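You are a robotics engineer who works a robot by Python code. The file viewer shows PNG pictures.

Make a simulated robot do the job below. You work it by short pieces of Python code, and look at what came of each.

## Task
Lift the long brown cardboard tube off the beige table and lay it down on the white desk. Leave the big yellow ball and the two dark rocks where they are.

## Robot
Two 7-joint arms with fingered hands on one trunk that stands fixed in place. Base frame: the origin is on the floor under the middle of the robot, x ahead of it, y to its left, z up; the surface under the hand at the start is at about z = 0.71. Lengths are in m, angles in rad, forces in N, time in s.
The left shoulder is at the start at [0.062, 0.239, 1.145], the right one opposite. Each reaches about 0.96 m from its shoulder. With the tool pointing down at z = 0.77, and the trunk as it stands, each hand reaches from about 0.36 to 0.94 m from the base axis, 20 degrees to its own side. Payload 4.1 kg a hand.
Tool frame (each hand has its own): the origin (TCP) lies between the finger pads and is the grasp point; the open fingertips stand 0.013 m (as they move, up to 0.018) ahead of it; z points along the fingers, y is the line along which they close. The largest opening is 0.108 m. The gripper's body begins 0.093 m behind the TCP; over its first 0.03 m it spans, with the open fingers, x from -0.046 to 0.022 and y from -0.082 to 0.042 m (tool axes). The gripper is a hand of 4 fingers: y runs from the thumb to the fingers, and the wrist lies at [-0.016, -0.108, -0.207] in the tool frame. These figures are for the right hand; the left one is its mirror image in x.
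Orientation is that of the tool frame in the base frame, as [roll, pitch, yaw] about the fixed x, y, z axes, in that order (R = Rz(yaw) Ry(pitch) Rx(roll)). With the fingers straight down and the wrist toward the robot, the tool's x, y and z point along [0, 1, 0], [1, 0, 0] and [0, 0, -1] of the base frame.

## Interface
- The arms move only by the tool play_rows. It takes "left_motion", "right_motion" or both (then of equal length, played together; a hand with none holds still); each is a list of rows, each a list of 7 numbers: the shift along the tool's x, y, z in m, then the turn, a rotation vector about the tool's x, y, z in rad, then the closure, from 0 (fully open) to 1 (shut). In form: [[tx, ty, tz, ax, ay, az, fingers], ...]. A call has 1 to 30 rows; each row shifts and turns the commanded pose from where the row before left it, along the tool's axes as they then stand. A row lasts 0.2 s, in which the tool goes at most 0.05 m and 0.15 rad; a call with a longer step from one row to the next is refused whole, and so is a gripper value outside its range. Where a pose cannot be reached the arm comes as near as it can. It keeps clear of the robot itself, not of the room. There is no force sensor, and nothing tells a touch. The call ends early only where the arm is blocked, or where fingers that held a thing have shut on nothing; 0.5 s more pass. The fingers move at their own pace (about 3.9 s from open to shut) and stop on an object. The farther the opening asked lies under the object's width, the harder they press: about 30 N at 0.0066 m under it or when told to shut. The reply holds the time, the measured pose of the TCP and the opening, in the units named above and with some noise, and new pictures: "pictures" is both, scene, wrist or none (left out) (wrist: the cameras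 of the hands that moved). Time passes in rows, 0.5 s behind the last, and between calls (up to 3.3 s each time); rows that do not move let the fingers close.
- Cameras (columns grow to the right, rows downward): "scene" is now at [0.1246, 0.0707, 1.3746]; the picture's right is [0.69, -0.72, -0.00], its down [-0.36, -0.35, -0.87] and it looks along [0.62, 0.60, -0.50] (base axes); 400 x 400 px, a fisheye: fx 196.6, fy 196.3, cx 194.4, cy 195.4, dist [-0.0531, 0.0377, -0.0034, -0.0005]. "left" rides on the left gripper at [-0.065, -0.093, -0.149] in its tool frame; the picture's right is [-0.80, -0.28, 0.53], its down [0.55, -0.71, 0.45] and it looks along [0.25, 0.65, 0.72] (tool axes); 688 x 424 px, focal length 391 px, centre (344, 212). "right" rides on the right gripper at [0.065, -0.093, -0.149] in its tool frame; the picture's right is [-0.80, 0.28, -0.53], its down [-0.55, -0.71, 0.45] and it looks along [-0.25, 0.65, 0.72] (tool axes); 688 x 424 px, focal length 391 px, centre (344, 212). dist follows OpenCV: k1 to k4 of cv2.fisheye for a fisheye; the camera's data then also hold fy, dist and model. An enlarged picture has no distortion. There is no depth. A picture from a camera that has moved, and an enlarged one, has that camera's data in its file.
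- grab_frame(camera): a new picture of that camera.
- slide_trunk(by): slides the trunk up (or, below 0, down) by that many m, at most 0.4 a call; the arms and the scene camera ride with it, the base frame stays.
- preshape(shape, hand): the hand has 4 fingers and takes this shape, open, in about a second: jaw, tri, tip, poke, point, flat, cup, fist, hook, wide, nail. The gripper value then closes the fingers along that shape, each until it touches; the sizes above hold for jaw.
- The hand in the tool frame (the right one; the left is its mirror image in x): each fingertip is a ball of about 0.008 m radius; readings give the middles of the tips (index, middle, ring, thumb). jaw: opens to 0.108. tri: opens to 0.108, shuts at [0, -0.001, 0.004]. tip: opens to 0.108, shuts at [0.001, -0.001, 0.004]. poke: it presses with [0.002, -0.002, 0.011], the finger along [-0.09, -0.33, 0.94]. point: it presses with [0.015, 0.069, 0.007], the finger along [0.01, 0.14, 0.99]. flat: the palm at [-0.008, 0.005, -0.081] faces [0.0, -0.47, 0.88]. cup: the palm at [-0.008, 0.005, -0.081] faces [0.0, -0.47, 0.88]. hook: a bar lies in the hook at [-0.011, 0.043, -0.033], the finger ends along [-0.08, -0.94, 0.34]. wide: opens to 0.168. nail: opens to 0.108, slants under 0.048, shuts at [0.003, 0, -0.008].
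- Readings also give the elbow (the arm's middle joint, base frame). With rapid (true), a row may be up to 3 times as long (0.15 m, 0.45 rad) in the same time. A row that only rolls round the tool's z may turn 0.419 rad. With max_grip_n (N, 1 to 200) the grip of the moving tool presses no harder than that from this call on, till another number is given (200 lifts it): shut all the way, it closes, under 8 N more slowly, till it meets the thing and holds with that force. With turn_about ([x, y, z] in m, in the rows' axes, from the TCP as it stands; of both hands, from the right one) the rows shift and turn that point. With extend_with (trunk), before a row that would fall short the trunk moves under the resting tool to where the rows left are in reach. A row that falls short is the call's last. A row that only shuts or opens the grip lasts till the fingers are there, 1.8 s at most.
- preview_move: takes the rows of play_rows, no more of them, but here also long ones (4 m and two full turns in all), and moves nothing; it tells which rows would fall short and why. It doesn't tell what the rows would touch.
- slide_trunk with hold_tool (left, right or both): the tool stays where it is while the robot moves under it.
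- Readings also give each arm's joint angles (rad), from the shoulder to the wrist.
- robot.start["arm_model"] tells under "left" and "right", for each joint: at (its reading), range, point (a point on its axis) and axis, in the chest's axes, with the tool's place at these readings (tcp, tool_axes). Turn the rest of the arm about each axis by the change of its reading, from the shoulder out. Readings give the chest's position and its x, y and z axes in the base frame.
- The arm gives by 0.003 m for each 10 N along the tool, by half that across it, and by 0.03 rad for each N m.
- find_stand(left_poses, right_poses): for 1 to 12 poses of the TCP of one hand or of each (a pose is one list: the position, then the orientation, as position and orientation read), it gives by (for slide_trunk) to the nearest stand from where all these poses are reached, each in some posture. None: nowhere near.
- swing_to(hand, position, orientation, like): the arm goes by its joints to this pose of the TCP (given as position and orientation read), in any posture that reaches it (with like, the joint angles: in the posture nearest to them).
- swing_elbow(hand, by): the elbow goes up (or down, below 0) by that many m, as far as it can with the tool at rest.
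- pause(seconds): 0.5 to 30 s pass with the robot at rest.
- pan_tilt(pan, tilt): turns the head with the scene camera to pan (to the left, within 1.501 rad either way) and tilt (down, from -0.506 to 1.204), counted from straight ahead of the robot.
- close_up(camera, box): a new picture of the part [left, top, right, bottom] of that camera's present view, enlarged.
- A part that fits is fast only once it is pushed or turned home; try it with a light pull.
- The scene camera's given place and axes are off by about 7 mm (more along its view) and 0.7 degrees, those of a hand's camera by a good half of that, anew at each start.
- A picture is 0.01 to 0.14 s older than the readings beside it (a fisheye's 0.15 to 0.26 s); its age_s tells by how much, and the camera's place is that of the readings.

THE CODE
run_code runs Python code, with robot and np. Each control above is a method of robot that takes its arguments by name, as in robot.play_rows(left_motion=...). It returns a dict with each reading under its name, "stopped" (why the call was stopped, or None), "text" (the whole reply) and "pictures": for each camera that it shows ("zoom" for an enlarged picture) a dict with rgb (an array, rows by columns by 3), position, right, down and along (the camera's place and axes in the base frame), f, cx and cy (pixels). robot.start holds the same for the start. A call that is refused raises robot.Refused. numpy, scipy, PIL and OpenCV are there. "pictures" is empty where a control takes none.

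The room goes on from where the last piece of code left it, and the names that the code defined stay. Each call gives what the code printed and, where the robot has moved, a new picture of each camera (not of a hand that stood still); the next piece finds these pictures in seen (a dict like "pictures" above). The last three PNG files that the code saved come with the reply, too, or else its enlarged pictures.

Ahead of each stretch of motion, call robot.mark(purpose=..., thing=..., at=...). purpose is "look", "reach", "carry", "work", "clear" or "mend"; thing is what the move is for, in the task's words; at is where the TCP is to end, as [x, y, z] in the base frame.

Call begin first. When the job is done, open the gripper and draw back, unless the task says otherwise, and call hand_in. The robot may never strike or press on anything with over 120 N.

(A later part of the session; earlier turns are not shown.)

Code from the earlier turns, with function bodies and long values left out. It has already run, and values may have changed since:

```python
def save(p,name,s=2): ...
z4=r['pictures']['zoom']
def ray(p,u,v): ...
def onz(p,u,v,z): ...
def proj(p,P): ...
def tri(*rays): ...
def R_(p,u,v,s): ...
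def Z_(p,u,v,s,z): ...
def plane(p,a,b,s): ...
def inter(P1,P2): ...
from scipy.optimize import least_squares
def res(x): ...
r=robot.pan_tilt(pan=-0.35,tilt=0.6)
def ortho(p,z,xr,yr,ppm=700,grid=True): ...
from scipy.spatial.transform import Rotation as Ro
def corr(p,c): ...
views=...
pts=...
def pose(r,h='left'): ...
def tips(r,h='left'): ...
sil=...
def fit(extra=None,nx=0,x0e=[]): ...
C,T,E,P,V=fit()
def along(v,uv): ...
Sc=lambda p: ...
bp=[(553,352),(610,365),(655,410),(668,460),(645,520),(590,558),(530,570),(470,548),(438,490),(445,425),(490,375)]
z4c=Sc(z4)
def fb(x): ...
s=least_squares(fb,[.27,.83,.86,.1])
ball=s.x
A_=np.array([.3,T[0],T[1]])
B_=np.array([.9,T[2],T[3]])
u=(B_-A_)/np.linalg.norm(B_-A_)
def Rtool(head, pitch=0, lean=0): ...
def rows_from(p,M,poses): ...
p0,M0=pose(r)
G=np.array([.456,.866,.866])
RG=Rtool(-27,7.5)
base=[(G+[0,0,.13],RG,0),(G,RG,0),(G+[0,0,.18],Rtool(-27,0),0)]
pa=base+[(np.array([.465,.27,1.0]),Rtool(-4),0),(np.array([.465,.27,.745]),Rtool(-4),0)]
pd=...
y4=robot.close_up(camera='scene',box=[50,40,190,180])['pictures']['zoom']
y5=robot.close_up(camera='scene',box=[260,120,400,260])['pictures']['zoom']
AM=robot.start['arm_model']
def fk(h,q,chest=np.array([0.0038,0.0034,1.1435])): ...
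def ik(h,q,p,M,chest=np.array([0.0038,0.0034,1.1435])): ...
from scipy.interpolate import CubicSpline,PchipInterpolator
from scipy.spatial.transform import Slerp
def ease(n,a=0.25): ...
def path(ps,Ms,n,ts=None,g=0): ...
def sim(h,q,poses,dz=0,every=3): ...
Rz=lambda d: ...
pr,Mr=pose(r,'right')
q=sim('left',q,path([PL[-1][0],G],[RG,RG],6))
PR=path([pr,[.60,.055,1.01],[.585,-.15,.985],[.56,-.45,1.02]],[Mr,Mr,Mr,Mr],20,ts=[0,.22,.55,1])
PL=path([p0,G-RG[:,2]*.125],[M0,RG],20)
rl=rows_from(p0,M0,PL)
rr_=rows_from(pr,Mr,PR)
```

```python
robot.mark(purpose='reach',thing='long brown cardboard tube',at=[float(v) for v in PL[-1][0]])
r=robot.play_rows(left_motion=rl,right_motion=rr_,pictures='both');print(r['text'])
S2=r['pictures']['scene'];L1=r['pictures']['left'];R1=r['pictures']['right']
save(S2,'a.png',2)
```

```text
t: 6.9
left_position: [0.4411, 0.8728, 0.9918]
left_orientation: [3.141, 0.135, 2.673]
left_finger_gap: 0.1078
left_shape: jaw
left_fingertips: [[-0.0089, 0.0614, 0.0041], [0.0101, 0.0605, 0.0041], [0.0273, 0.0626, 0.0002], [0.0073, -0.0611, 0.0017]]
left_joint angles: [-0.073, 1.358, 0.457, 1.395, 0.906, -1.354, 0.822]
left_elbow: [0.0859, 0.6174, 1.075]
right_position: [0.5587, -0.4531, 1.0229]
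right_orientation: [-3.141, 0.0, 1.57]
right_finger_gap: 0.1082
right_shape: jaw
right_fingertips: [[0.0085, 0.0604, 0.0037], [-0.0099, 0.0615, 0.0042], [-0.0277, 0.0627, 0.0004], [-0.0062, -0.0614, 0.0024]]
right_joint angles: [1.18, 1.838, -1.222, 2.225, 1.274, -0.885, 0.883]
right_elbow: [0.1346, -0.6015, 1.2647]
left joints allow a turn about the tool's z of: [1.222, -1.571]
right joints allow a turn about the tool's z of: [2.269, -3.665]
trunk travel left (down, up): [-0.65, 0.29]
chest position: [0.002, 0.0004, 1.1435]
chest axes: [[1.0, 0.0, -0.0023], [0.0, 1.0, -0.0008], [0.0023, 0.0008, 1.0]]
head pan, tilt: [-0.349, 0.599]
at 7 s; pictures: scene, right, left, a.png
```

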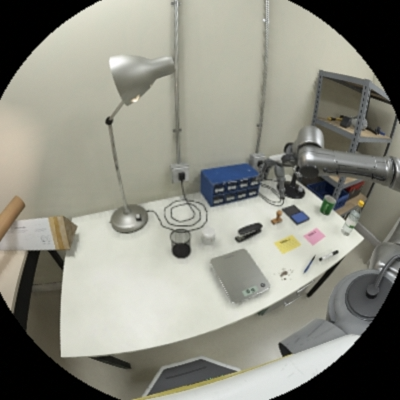

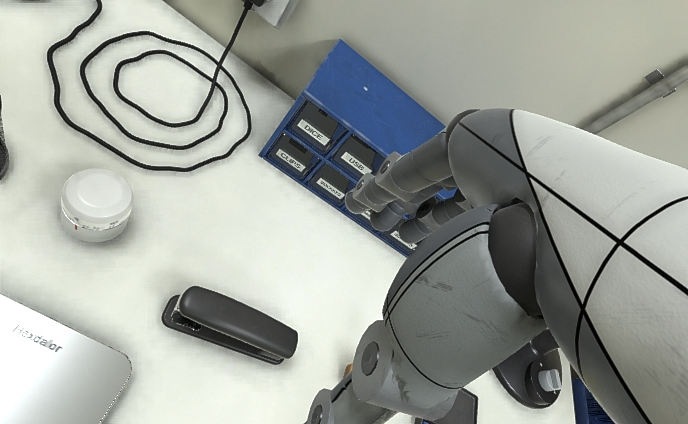

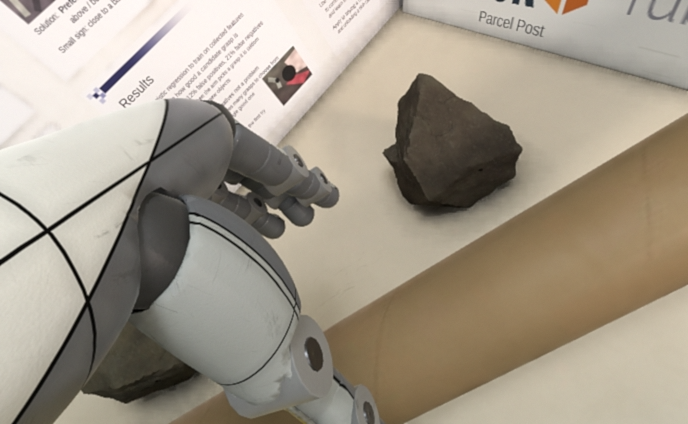

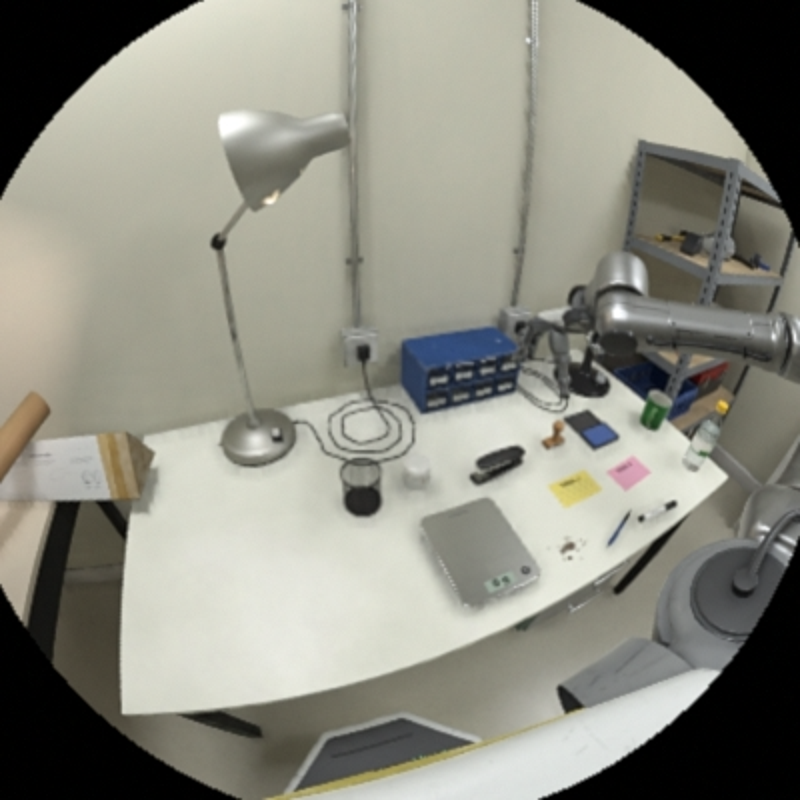

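```python
save(L1,'a.png',2)
p1,M1=pose(r)
def segd(a,b,c,d):
    t=np.linspace(0,1,150)[:,None];return np.linalg.norm((a+t*(b-a))[:,None]-(c+t*(d-c))[None],axis=2).min()
Lo=np.array([-.03,1.11,.80])
for dz in (0,.1,.2,.28):
    q=np.array(r['left_joint angles'])
    for d in np.linspace(0,dz,10): q,e,ps=ik('left',q,p1,M1,np.array([.002,0,1.1435+d]))
    q2=q
    for s in np.linspace(0,1,8): q2,e2,ps2=ik('left',q2,p1+s*(G-p1),M1,np.array([.002,0,1.1435+dz]))
    for pan in (.8,1.3):
        cam=np.array([.058+.093*np.cos(pan),.003+.093*np.sin(pan),1.37+dz])
        print(dz,pan,'pre',ps[3],[round(segd(cam,Lo,ps[i],ps[i+2]),3) for i in (1,3)],'grasp',ps2[3],round(e2,4),round(q2[3],2),[round(segd(cam,Lo,ps2[i],ps2[i+2]),3) for i in (1,3)],'ball',round(segd(ball[:3],ball[:3],ps2[3],ps2[5]),3))
```

```text
0 0.8 pre [0.0872 0.6143 1.077 ] [np.float64(0.036), np.float64(0.044)] grasp [0.0907 0.5967 1.0125] 0.0 1.33 [np.float64(0.078), np.float64(0.078)] ball 0.191
0 1.3 pre [0.0872 0.6143 1.077 ] [np.float64(0.057), np.float64(0.062)] grasp [0.0907 0.5967 1.0125] 0.0 1.33 [np.float64(0.094), np.float64(0.094)] ball 0.191
0.1 0.8 pre [0.0801 0.6015 1.1249] [np.float64(0.031), np.float64(0.035)] grasp [0.1014 0.5754 1.0662] 0.0 1.2 [np.float64(0.083), np.float64(0.087)] ball 0.213
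0.1 1.3 pre [0.0801 0.6015 1.1249] [np.float64(0.052), np.float64(0.055)] grasp [0.1014 0.5754 1.0662] 0.0 1.2 [np.float64(0.1), np.float64(0.105)] ball 0.213
0.2 0.8 pre [0.0864 0.5826 1.1784] [np.float64(0.036), np.float64(0.041)] grasp [0.1331 0.549  1.1298] 0.0 0.94 [np.float64(0.079), np.float64(0.11)] ball 0.231
0.2 1.3 pre [0.0864 0.5826 1.1784] [np.float64(0.058), np.float64(0.061)] grasp [0.1331 0.549  1.1298] 0.0 0.94 [np.float64(0.093), np.float64(0.13)] ball 0.231
0.28 0.8 pre [0.1044 0.5638 1.2263] [np.float64(0.044), np.float64(0.058)] grasp [0.201  0.5221 1.2016] 0.0 0.51 [np.float64(0.068), np.float64(0.161)] ball 0.24
0.28 1.3 pre [0.1044 0.5638 1.2263] [np.float64(0.066), np.float64(0.079)] grasp [0.201  0.5221 1.2016] 0.0 0.51 [np.float64(0.081), np.float64(0.183)] ball 0.24
at 7 s; pictures: a.png
```

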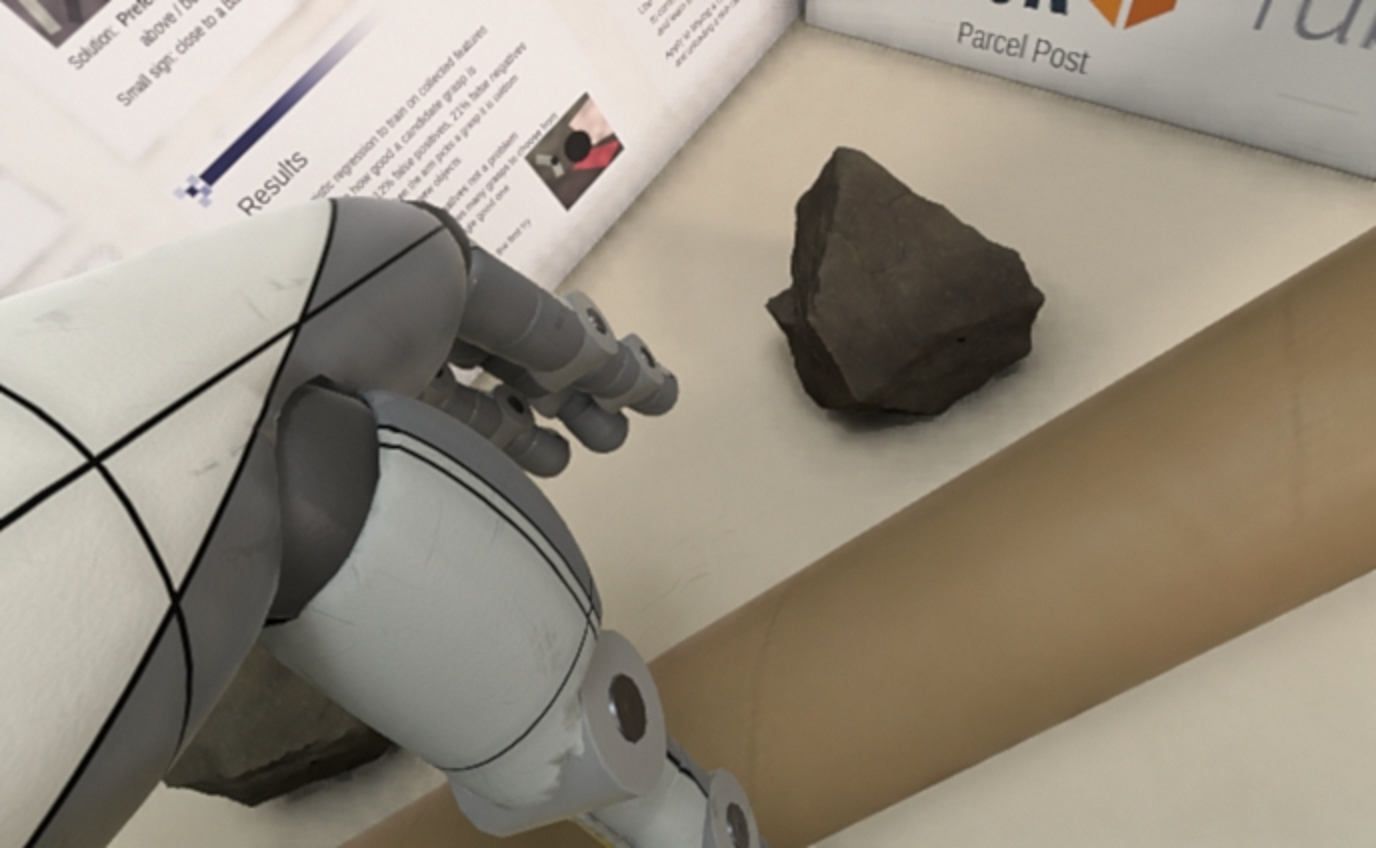

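```python
views['L1']=(L1,1,2)
sil+= [('L1',(1376,226)),('L1',(1000,452)),('L1',(650,663)),('L1',(343,846)),('L1',(1376,568)),('L1',(803,846))]
pts['rock2']={'L1':(842,148),'z7':(775,308)}
pts['pic']={'L1':(567,211),'z7':(362,331)}
C,T,E,P,V=fit()
print(C,T,E);[print(k,v) for k,v in P.items()]
A_=np.array([.3,T[0],T[1]]);B_=np.array([.9,T[2],T[3]]);u=(B_-A_)/np.linalg.norm(B_-A_);print(u,np.degrees(np.arctan2(u[1],u[0])),np.degrees(np.arcsin(u[2])))
H=(along('z8',(955,355))+along('z8',(1018,592)))/2
Lo=A_+u*((E[1]+T[4]*.99-A_[2])/u[2]);print(H,Lo,np.linalg.norm(H-Lo),(H+Lo)/2)
print('in tool',M1.T@((H+Lo)/2-p1),M1.T@u)
```

```text
cost 16.573533066666126 221 max 1.6048358267897789
sd [0.0031 0.0025 0.0035 0.0026 0.0002 0.0025 0.003  0.0055]
[[-0.0082 -0.0032 -0.0034 -0.0068  0.0049 -0.0048]
 [-0.0018  0.0019  0.001   0.0024 -0.0006  0.0051]
 [ 0.0027  0.0062  0.0013 -0.0027 -0.0019  0.008 ]] [0.952  0.8482 0.6474 0.9369 0.0399] [0.6297 0.7601 0.0075]
cn [0.7439 0.3456 0.7604]
dot [0.7883 0.4867 0.8004]
cf [0.8986 0.3223 0.7604]
ap [0.8224 0.3344 0.8927]
tt [0.8324 0.4199 0.8926]
tb [0.759  0.4264 0.7607]
dbl [1.045  0.3992 0.7093]
spot [0.94   0.1577 0.7094]
sw [ 0.8821 -0.0021  0.7584]
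dfl [0.2842 0.3973 0.7094]
tip [0.8145 0.6145 0.8126]
rock2 [0.6618 1.0368 0.8848]
pic [0.6095 1.3154 0.8   ]
[ 0.8841 -0.4487  0.1307] -26.91182099721394 7.511468637112141
[0.9532 0.6204 0.9448] [-0.0286  1.1188  0.7996] 1.110603935883025 [0.4623 0.8696 0.8722]
in tool [-0.0041  0.0066  0.1212] [-1.     -0.0011  0.0039]
at 7 s; pictures: none, as the robot has not moved
```

```python
mid=H-u*0.552
RG=Rtool(-26.9,7.5)
G=mid-0.007*RG[:,0]+0.010*RG[:,2]
print(G)
robot.mark(purpose='reach',thing='long brown cardboard tube',at=[float(v) for v in G])
r=robot.pan_tilt(pan=1.0,tilt=0.55);S3=r['pictures']['scene']
cp,cM=PL[-1][0],PL[-1][1]   # commanded pose so far
p1,M1=pose(r);print('cmd-meas',cp-p1,Ro.from_matrix(M1.T@cM).as_rotvec())
PD=path([p1,G],[M1,RG],8)
r=robot.play_rows(left_motion=rows_from(p1,M1,PD),pictures='both');print(r['text'])
S4=r['pictures']['scene'];L2=r['pictures']['left']
uvL=proj(S4,Lo)[0];uvG=proj(S4,G)[0];print(uvL,uvG)
def zoom(uv,w=35,cam='scene'):
    x=int(np.clip(uv[0],w,400-w));y=int(np.clip(uv[1],w,400-w))
    return robot.close_up(camera=cam,box=[x-w,y-w,x+w,y+w])['pictures']['zoom']
w1=zoom(uvL);w2=zoom(uvG)
save(w1,'a.png',3);save(w2,'b.png',3);save(L2,'c.png',2)
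```

```text
[0.4725 0.8644 0.8636]
cmd-meas [ 0.0003  0.0005 -0.0018] [0.0009 0.0041 0.0026]
t: 10.9
left_position: [0.4693, 0.8641, 0.8643]
left_orientation: [-3.139, 0.125, 2.673]
left_finger_gap: 0.1078
left_shape: jaw
left_fingertips: [[-0.0089, 0.0614, 0.0041], [0.0101, 0.0605, 0.0041], [0.0273, 0.0626, 0.0002], [0.0073, -0.0611, 0.0017]]
left_joint angles: [0.0, 1.208, 0.241, 1.326, 0.763, -1.169, 0.883]
left_elbow: [0.0998, 0.5993, 1.0137]
right_position: [0.5582, -0.4526, 1.0232]
right_orientation: [-3.141, 0.0, 1.57]
right_finger_gap: 0.1082
right_shape: jaw
right_fingertips: [[0.0085, 0.0604, 0.0037], [-0.0099, 0.0615, 0.0042], [-0.0277, 0.0627, 0.0004], [-0.0062, -0.0614, 0.0024]]
right_joint angles: [1.182, 1.84, -1.22, 2.227, 1.278, -0.887, 0.883]
right_elbow: [0.1321, -0.6033, 1.2657]
left joints allow a turn about the tool's z of: [1.222, -1.396]
trunk travel left (down, up): [-0.65, 0.29]
chest position: [0.0032, 0.0004, 1.1425]
chest axes: [[1.0, 0.0, -0.0022], [0.0, 1.0, -0.0008], [0.0022, 0.0008, 1.0]]
head pan, tilt: [1.0, 0.548]
[ 78.3113 207.4999] [172.3516 192.5194]
at 11 s; pictures: scene, left, a.png, b.png, c.png
```

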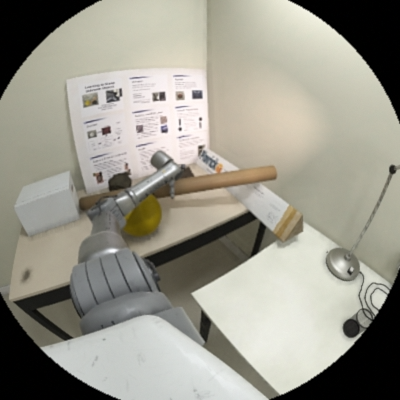

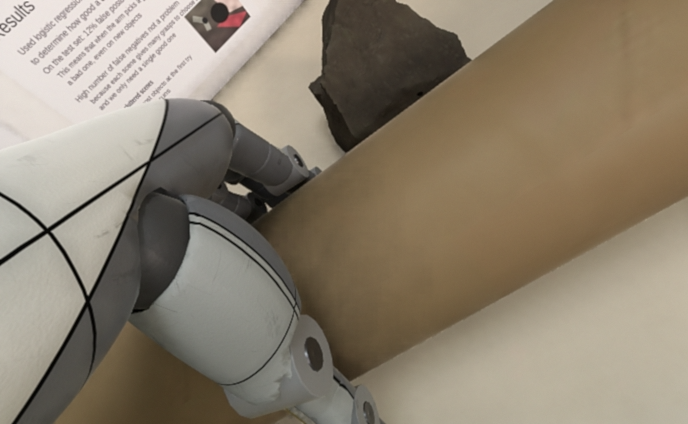

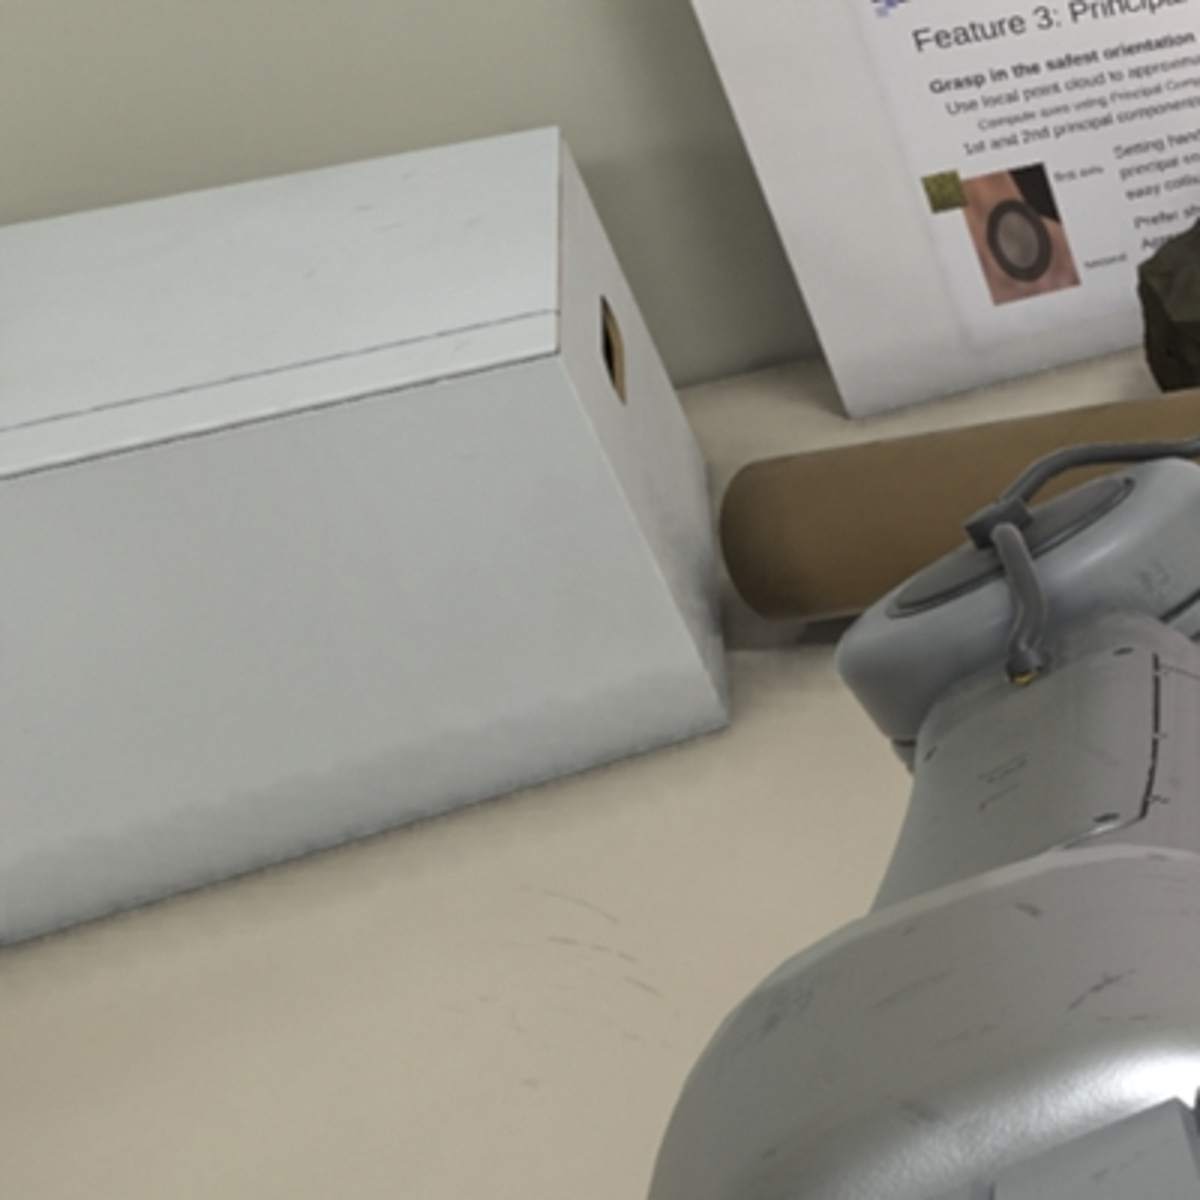

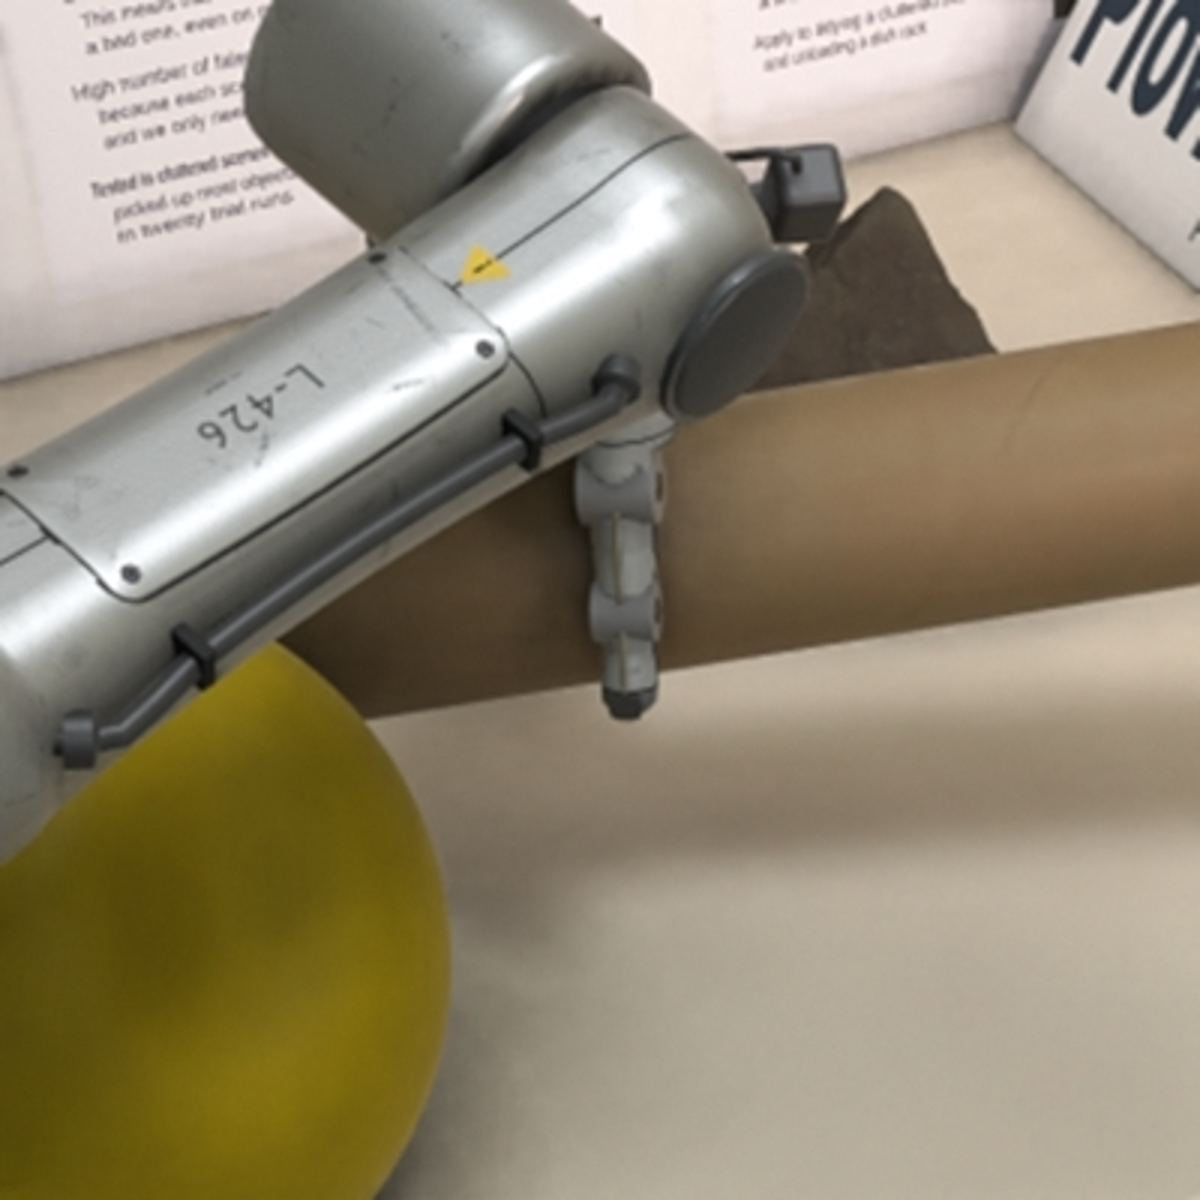

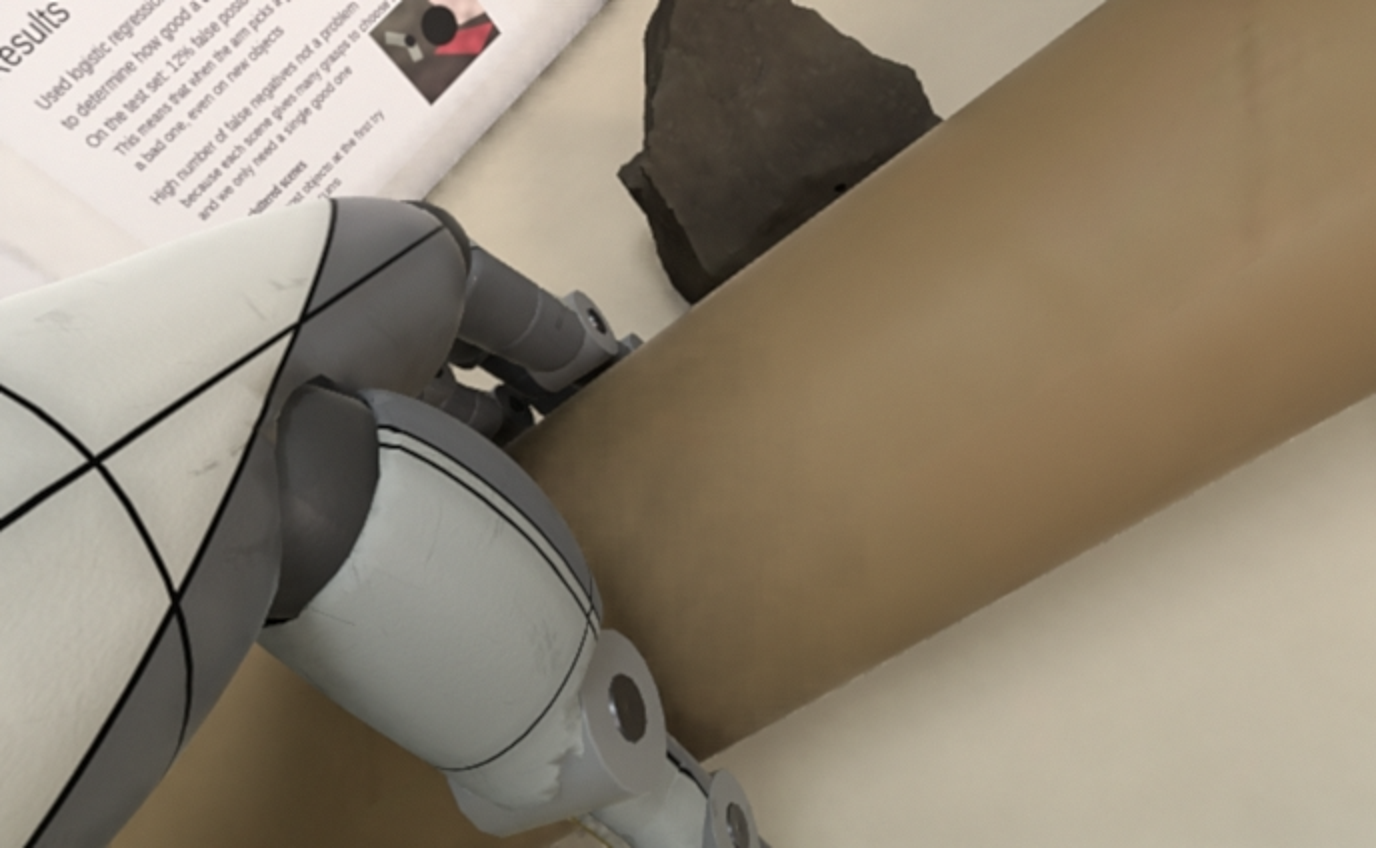

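```python
views['L2']=(L2,1,2);views['w1']=(w1,0,3);views['w2']=(w2,0,3)
sil+=[('L2',(1105,0)),('L2',(692,306)),('L2',(112,846)),('L2',(1376,391)),('L2',(702,760)),
('w1',(765,460)),('w1',(1160,394)),('w1',(775,618)),('w2',(750,393)),('w2',(1200,321)),('w2',(368,720)),('w2',(1200,583))]
pts['pic']['L2']=(431,105);pts['rock2']['w2']=(888,186)
pts['hole']={'L1':(961,340),'L2':(841,187)}
C,T,E,P,V=fit()
print(C,T,E);[print(k,v) for k,v in P.items()]
A_=np.array([.3,T[0],T[1]]);B_=np.array([.9,T[2],T[3]]);u=(B_-A_)/np.linalg.norm(B_-A_);print(u,np.degrees(np.arctan2(u[1],u[0])),np.degrees(np.arcsin(u[2])))
H=(along('z8',(955,355))+along('z8',(1018,592)))/2
print(along('w1',(762,460)),along('w1',(778,618)))
Lo=(along('w1',(762,460))+along('w1',(778,618)))/2
p2,M2=pose(r)
print(H,Lo,np.linalg.norm(H-Lo),(H+Lo)/2)
print('in tool',M2.T@((H+Lo)/2-p2),M2.T@u)
bc=Z_(V['w1'],729,724,3,E[1]);print('box',bc,Z_(V['w1'],708,468,3,E[1]),tri(R_(V['w1'],558,353,3),(bc,np.array([0,0,1.]))))
```

```text
cost 45.19498359217711 245 max 23.041943703095264
sd [0.003  0.0024 0.0033 0.0024 0.0002 0.0024 0.0029 0.0054]
[[-0.0082 -0.0037 -0.0033 -0.0067  0.0048 -0.0046]
 [-0.0013 -0.001   0.0035  0.003  -0.0005  0.0072]
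 [ 0.0039  0.006   0.0023 -0.0026 -0.0018  0.0083]] [0.9531 0.8483 0.6474 0.9372 0.0399] [0.6313 0.7587 0.0074]
cn [0.7455 0.3468 0.7589]
dot [0.7894 0.4878 0.7996]
cf [0.9006 0.3234 0.7589]
ap [0.8237 0.3352 0.8919]
tt [0.8333 0.4208 0.8918]
tb [0.7606 0.4277 0.7592]
dbl [1.0477 0.4007 0.7077]
spot [0.9421 0.1582 0.7077]
sw [ 0.8831 -0.0019  0.7579]
dfl [0.2847 0.3986 0.7076]
tip [0.8152 0.6153 0.8125]
rock2 [0.6591 1.0349 0.8865]
pic [0.6079 1.3133 0.8017]
hole [0.6227 0.9549 0.814 ]
[ 0.8834 -0.45    0.131 ] -26.997161885301235 7.526380837616652
[-0.0113  1.1117  0.8021] [-0.0178  1.115   0.8011]
[0.9527 0.6205 0.945 ] [-0.0145  1.1133  0.8016] 1.0949469677492514 [0.4691 0.8669 0.8733]
in tool [ 0.0003  0.0024 -0.0092] [-1.     -0.0026 -0.0064]
box [-0.0498  1.0366  0.7587] [-0.048   1.2916  0.7587] (array([-0.0497,  1.0366,  0.9545]), [np.float64(9.426809227122733e-05), np.float64(9.426809227121183e-05)])
at 11 s; pictures: none, as the robot has not moved
```

```python
sil.remove(('L2',(112,846)))
r=robot.play_rows(left_motion=[[0.004,0.002,0.001,0,0,0,1],[0,0,0,0,0,0,1]],max_grip_n=28,pictures='wrist');print(r['text'])
L3=r['pictures']['left']
p3,M3=pose(r)
if 0.065<r['left_finger_gap']<0.088:
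    tgt=p3+[0.015,-0.003,0.04]
    robot.mark(purpose='carry',thing='long brown cardboard tube',at=[float(v) for v in tgt])
    r=robot.play_rows(left_motion=rows_from(p3,M3,path([p3,tgt],[M3,M3],5,g=1)),pictures='both');print(r['text'])
    S5=r['pictures']['scene'];L4=r['pictures']['left']
    w3=zoom(uvL);w4=zoom(proj(S5,H)[0]-[15,0])
    save(w3,'a.png',3);save(w4,'b.png',3);save(L4,'c.png',2)
```

```text
t: 11.8
left_position: [0.4678, 0.8677, 0.8624]
left_orientation: [-3.139, 0.125, 2.673]
left_finger_gap: 0.0821
left_shape: jaw
left_fingertips: [[-0.0076, 0.0487, 0.0035], [0.0099, 0.0495, 0.0046], [0.0265, 0.0509, 0.0], [0.0055, -0.0481, 0.003]]
left_joint angles: [-0.003, 1.208, 0.244, 1.314, 0.768, -1.161, 0.871]
left_elbow: [0.1015, 0.5967, 1.0166]
right_position: [0.5585, -0.4526, 1.023]
right_orientation: [-3.141, 0.0, 1.57]
right_finger_gap: 0.1082
right_shape: jaw
right_fingertips: [[0.0085, 0.0604, 0.0037], [-0.0099, 0.0615, 0.0042], [-0.0277, 0.0627, 0.0004], [-0.0062, -0.0614, 0.0024]]
right_joint angles: [1.182, 1.84, -1.22, 2.227, 1.278, -0.888, 0.883]
right_elbow: [0.1321, -0.6033, 1.2657]
left joints allow a turn about the tool's z of: [1.222, -1.396]
trunk travel left (down, up): [-0.65, 0.29]
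chest position: [0.0034, 0.0003, 1.1425]
chest axes: [[1.0, 0.0, -0.0025], [0.0, 1.0, -0.0007], [0.0025, 0.0007, 1.0]]
head pan, tilt: [1.0, 0.548]
t: 13.5
left_position: [0.4838, 0.8651, 0.9001]
left_orientation: [-3.137, 0.125, 2.673]
left_finger_gap: 0.0641
left_shape: jaw
left_fingertips: [[-0.0088, 0.0433, 0.0037], [0.0094, 0.0437, 0.0041], [0.0275, 0.0451, 0.0003], [0.0051, -0.0434, 0.0032]]
left_joint angles: [0.058, 1.255, 0.234, 1.314, 0.794, -1.227, 0.871]
left_elbow: [0.1125, 0.6039, 1.0318]
right_position: [0.5589, -0.4509, 1.0227]
right_orientation: [-3.139, 0.0, 1.57]
right_finger_gap: 0.1082
right_shape: jaw
right_fingertips: [[0.0085, 0.0604, 0.0037], [-0.0099, 0.0615, 0.0042], [-0.0277, 0.0627, 0.0004], [-0.0062, -0.0614, 0.0024]]
right_joint angles: [1.182, 1.84, -1.22, 2.229, 1.279, -0.887, 0.883]
right_elbow: [0.1339, -0.6029, 1.2626]
left joints allow a turn about the tool's z of: [1.222, -1.396]
trunk travel left (down, up): [-0.65, 0.29]
chest position: [0.0031, 0.0009, 1.1427]
chest axes: [[1.0, 0.0, -0.003], [0.0, 1.0, -0.0014], [0.003, 0.0014, 1.0]]
head pan, tilt: [1.0, 0.548]
at 13 s; pictures: scene, left, a.png, b.png, c.png
```

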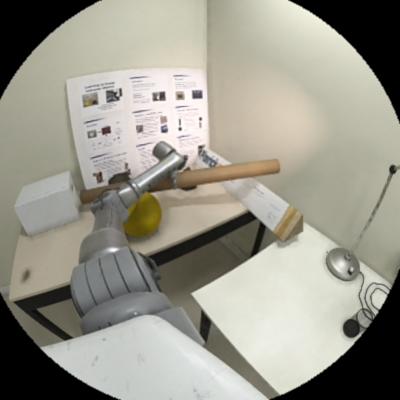

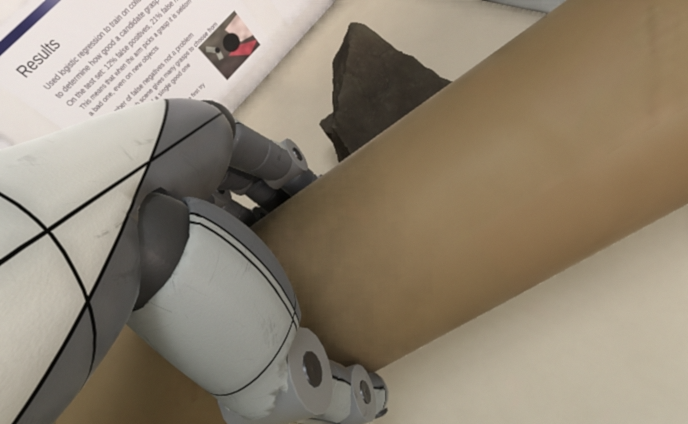

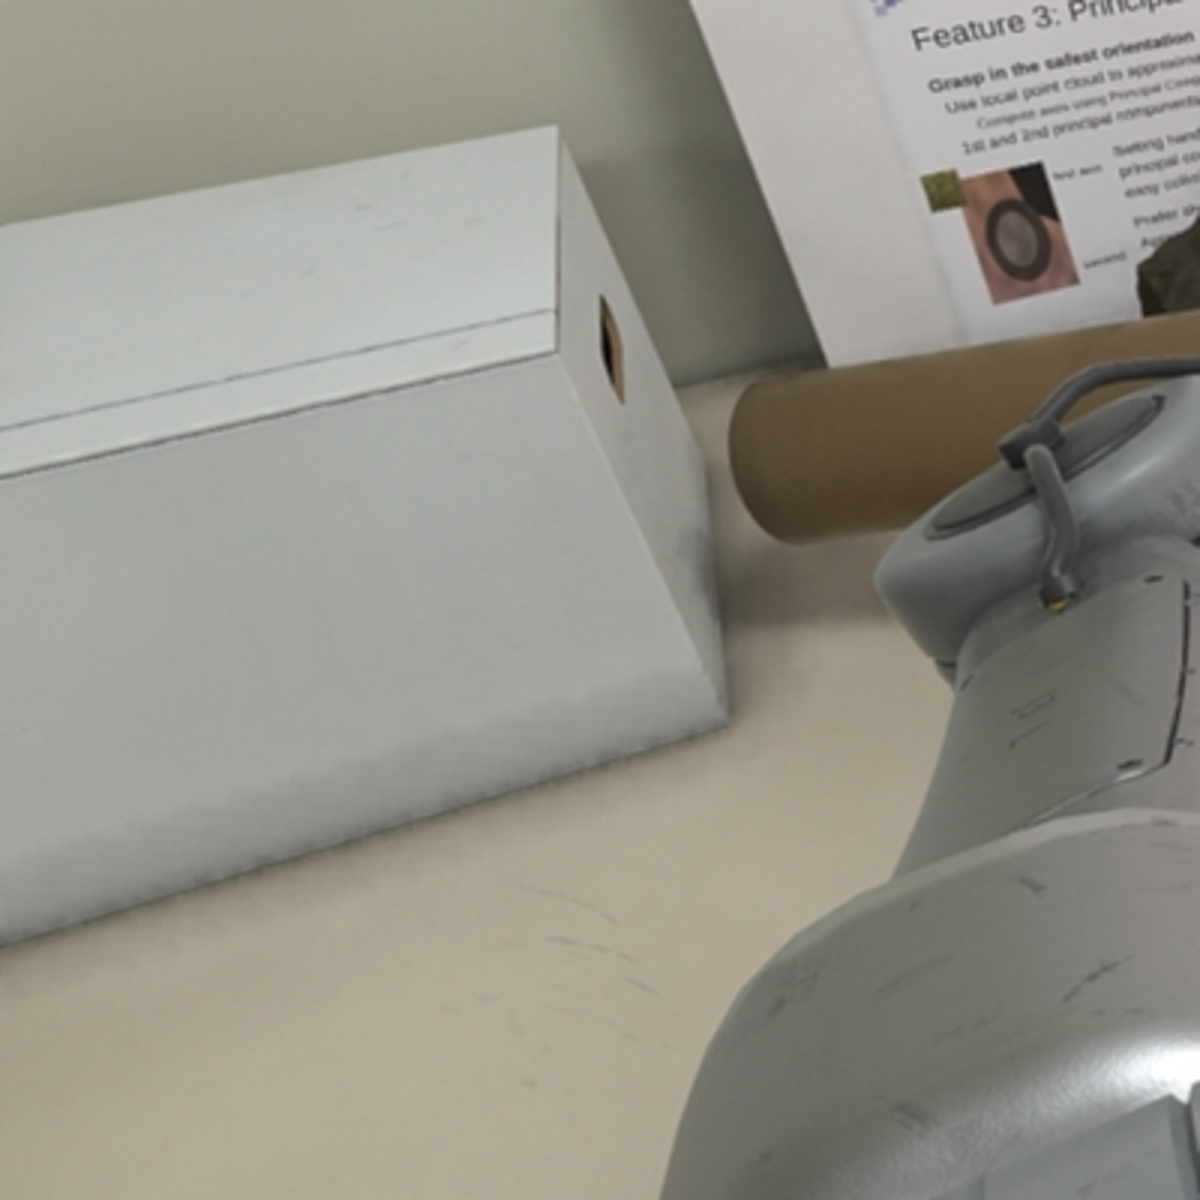

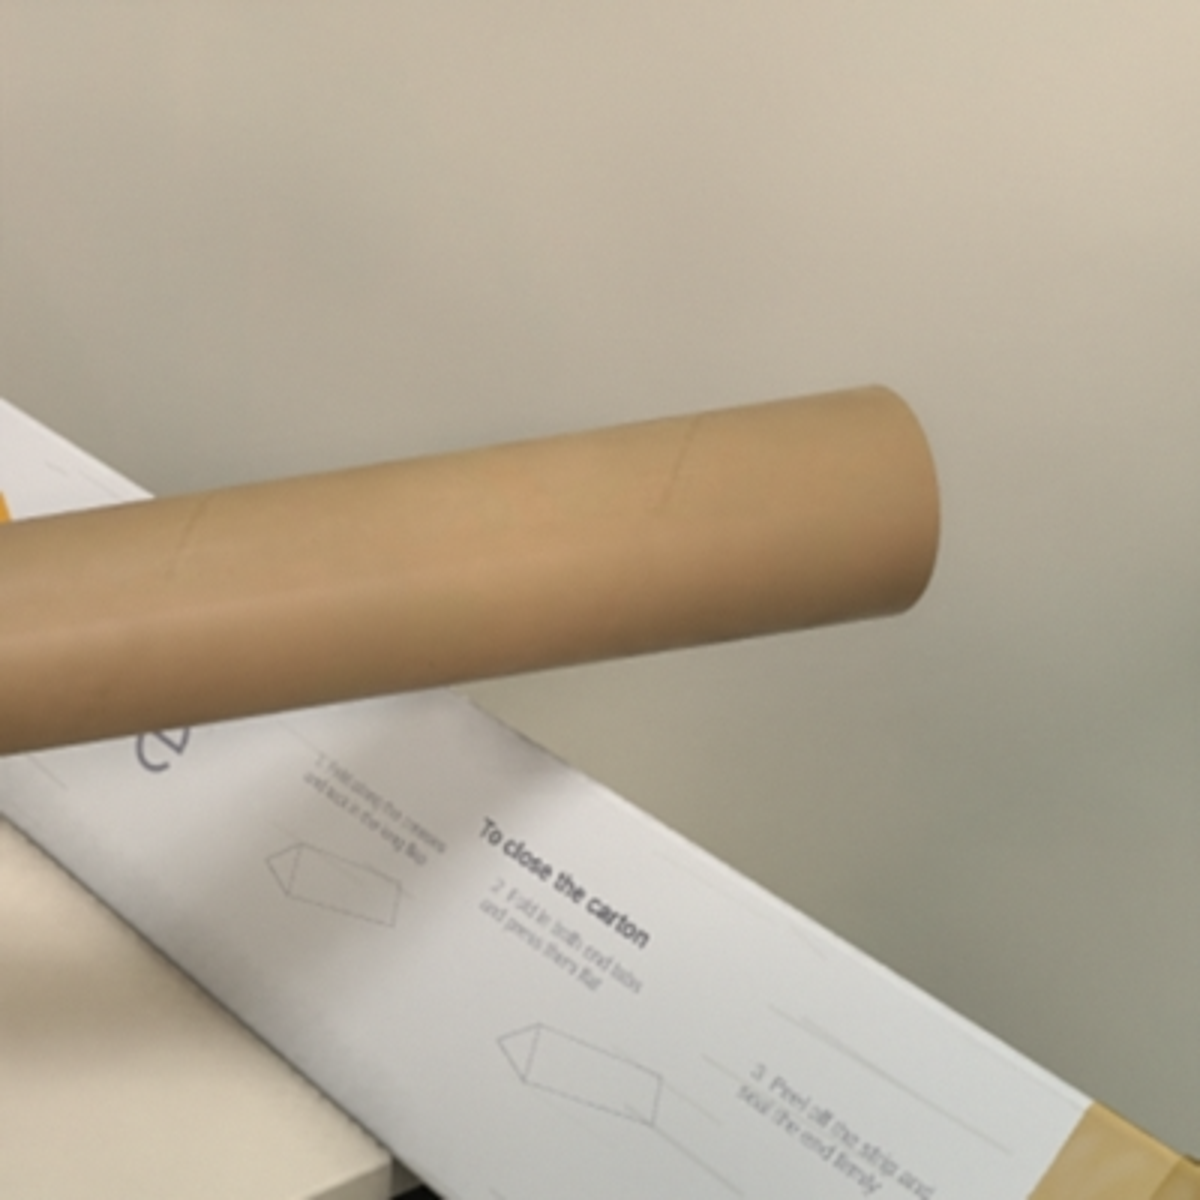

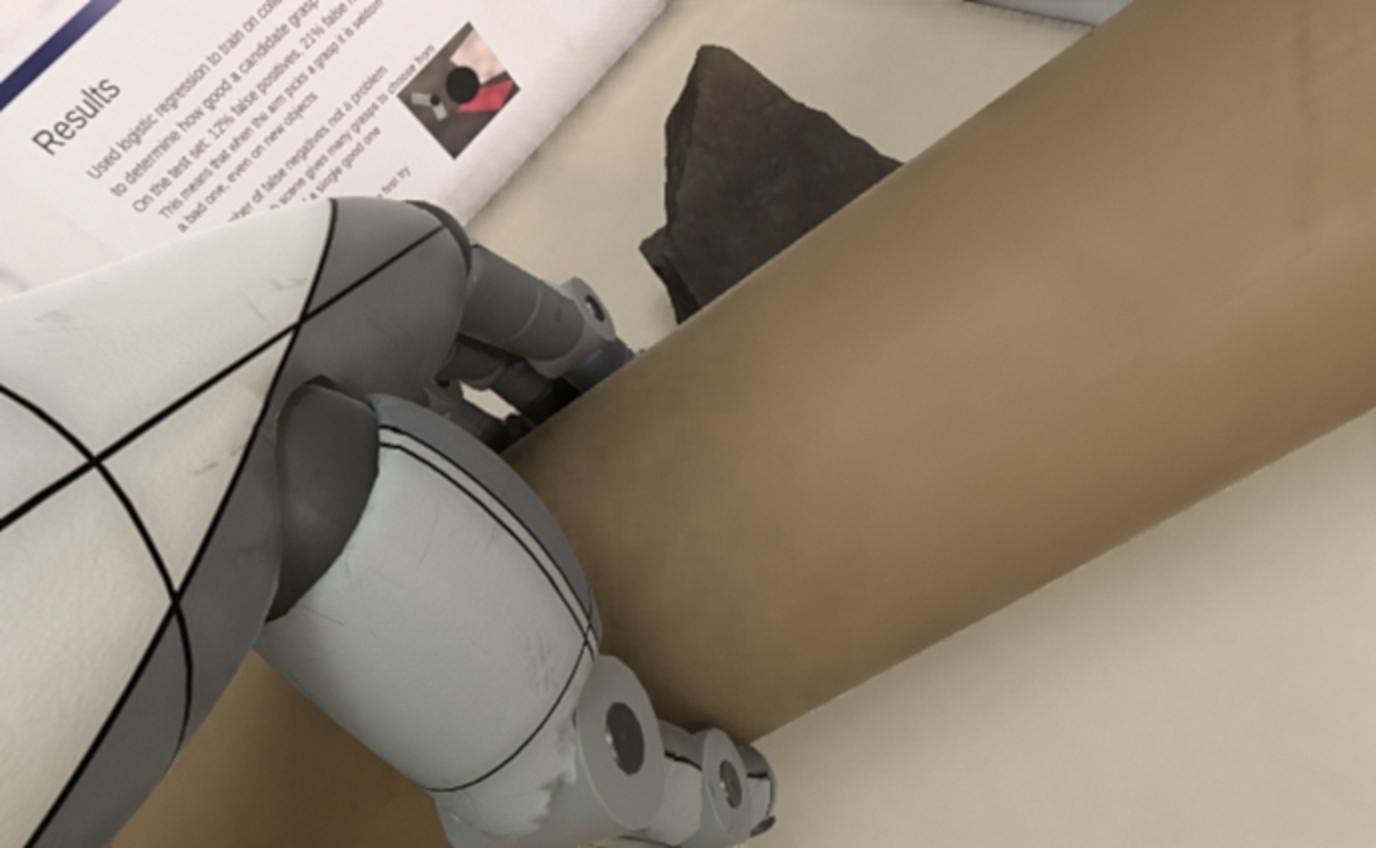

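```python
C,T,E,P,V=fit();print(C,E,P['dfl'],P['dbl'],P['cf'],P['ap'],P['cn'])
def tubefit(obs,p,M,rad=0.0399):
    rays=[R_(corr(pic,C[i]),*uv,s) for pic,i,s,uvs in obs for uv in uvs]
    def f(x):
        A=p+M@[0,x[0],x[1]];d=M@[1,x[2],x[3]]
        return [abs((A-o)@np.cross(e,d)/np.linalg.norm(np.cross(e,d)))-rad for o,e in rays]
    s=least_squares(f,[0,-.01,0,0]);print('tube in tool y,z,dy,dz',s.x,'res',s.fun);return s.x
p4,M4=pose(r)
oL=(L4,1,2,[(1133,0),(905,162),(682,322),(1376,408),(752,742)])
tf=tubefit([oL],p4,M4)
tf=tubefit([oL,(w3,0,3,[(775,377),(1140,319),(800,544)]),(w4,0,3,[(868,385),(10,521),(900,613),(0,756)])],p4,M4)
print('lamp base',[Z_(V['y2'],*uv,3,0.709) for uv in [(675,765),(810,821),(900,803),(1018,690)]])
o,d=R_(corr(S2,C[0]),218,242,2);print('lamp joint',[o+d*(x-o[0])/d[0] for x in (.75,.8,.85,.92)])
print(inter(plane(V['R0'],(600,430),(1045,0),2),plane(corr(S2,C[0]),(253,415),(218,242),2)))
```

```text
cost 22.971821967772115 244 max 3.8367811604191404
sd [0.003  0.0024 0.0033 0.0024 0.0002 0.0024 0.0029 0.0054]
[[-0.0081 -0.0039 -0.0033 -0.0066  0.0047 -0.0046]
 [-0.0011 -0.0012  0.0031  0.0031 -0.0003  0.0072]
 [ 0.0041  0.0061  0.0024 -0.0026 -0.0017  0.0082]] [0.6313 0.7588 0.0076] [0.2846 0.3986 0.7077] [1.0478 0.4008 0.7077] [0.9006 0.3235 0.759 ] [0.8237 0.3353 0.892 ] [0.7455 0.3469 0.7589]
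tube in tool y,z,dy,dz [ 0.001  -0.0124  0.0064 -0.0131] res [-0.      0.0001 -0.     -0.     -0.    ]
tube in tool y,z,dy,dz [ 0.0011 -0.0115  0.0143  0.0075] res [-0.0008 -0.0002  0.0002 -0.0002 -0.0002  0.0002  0.0003  0.0003  0.0002
  0.0001 -0.0001  0.0002]
lamp base [array([0.9053, 0.1475, 0.709 ]), array([0.8337, 0.0761, 0.709 ]), array([0.8311, 0.0277, 0.709 ]), array([ 0.9042, -0.0493,  0.709 ])]
lamp joint [array([0.75  , 0.0344, 1.255 ]), array([0.8   , 0.0391, 1.2458]), array([0.85  , 0.0438, 1.2367]), array([0.92  , 0.0504, 1.2239])]
(array([ 0.5   ,  0.1061, 15.5462]), array([-0.0291,  0.0039,  0.9996]))
at 13 s; pictures: none, as the robot has not moved
```

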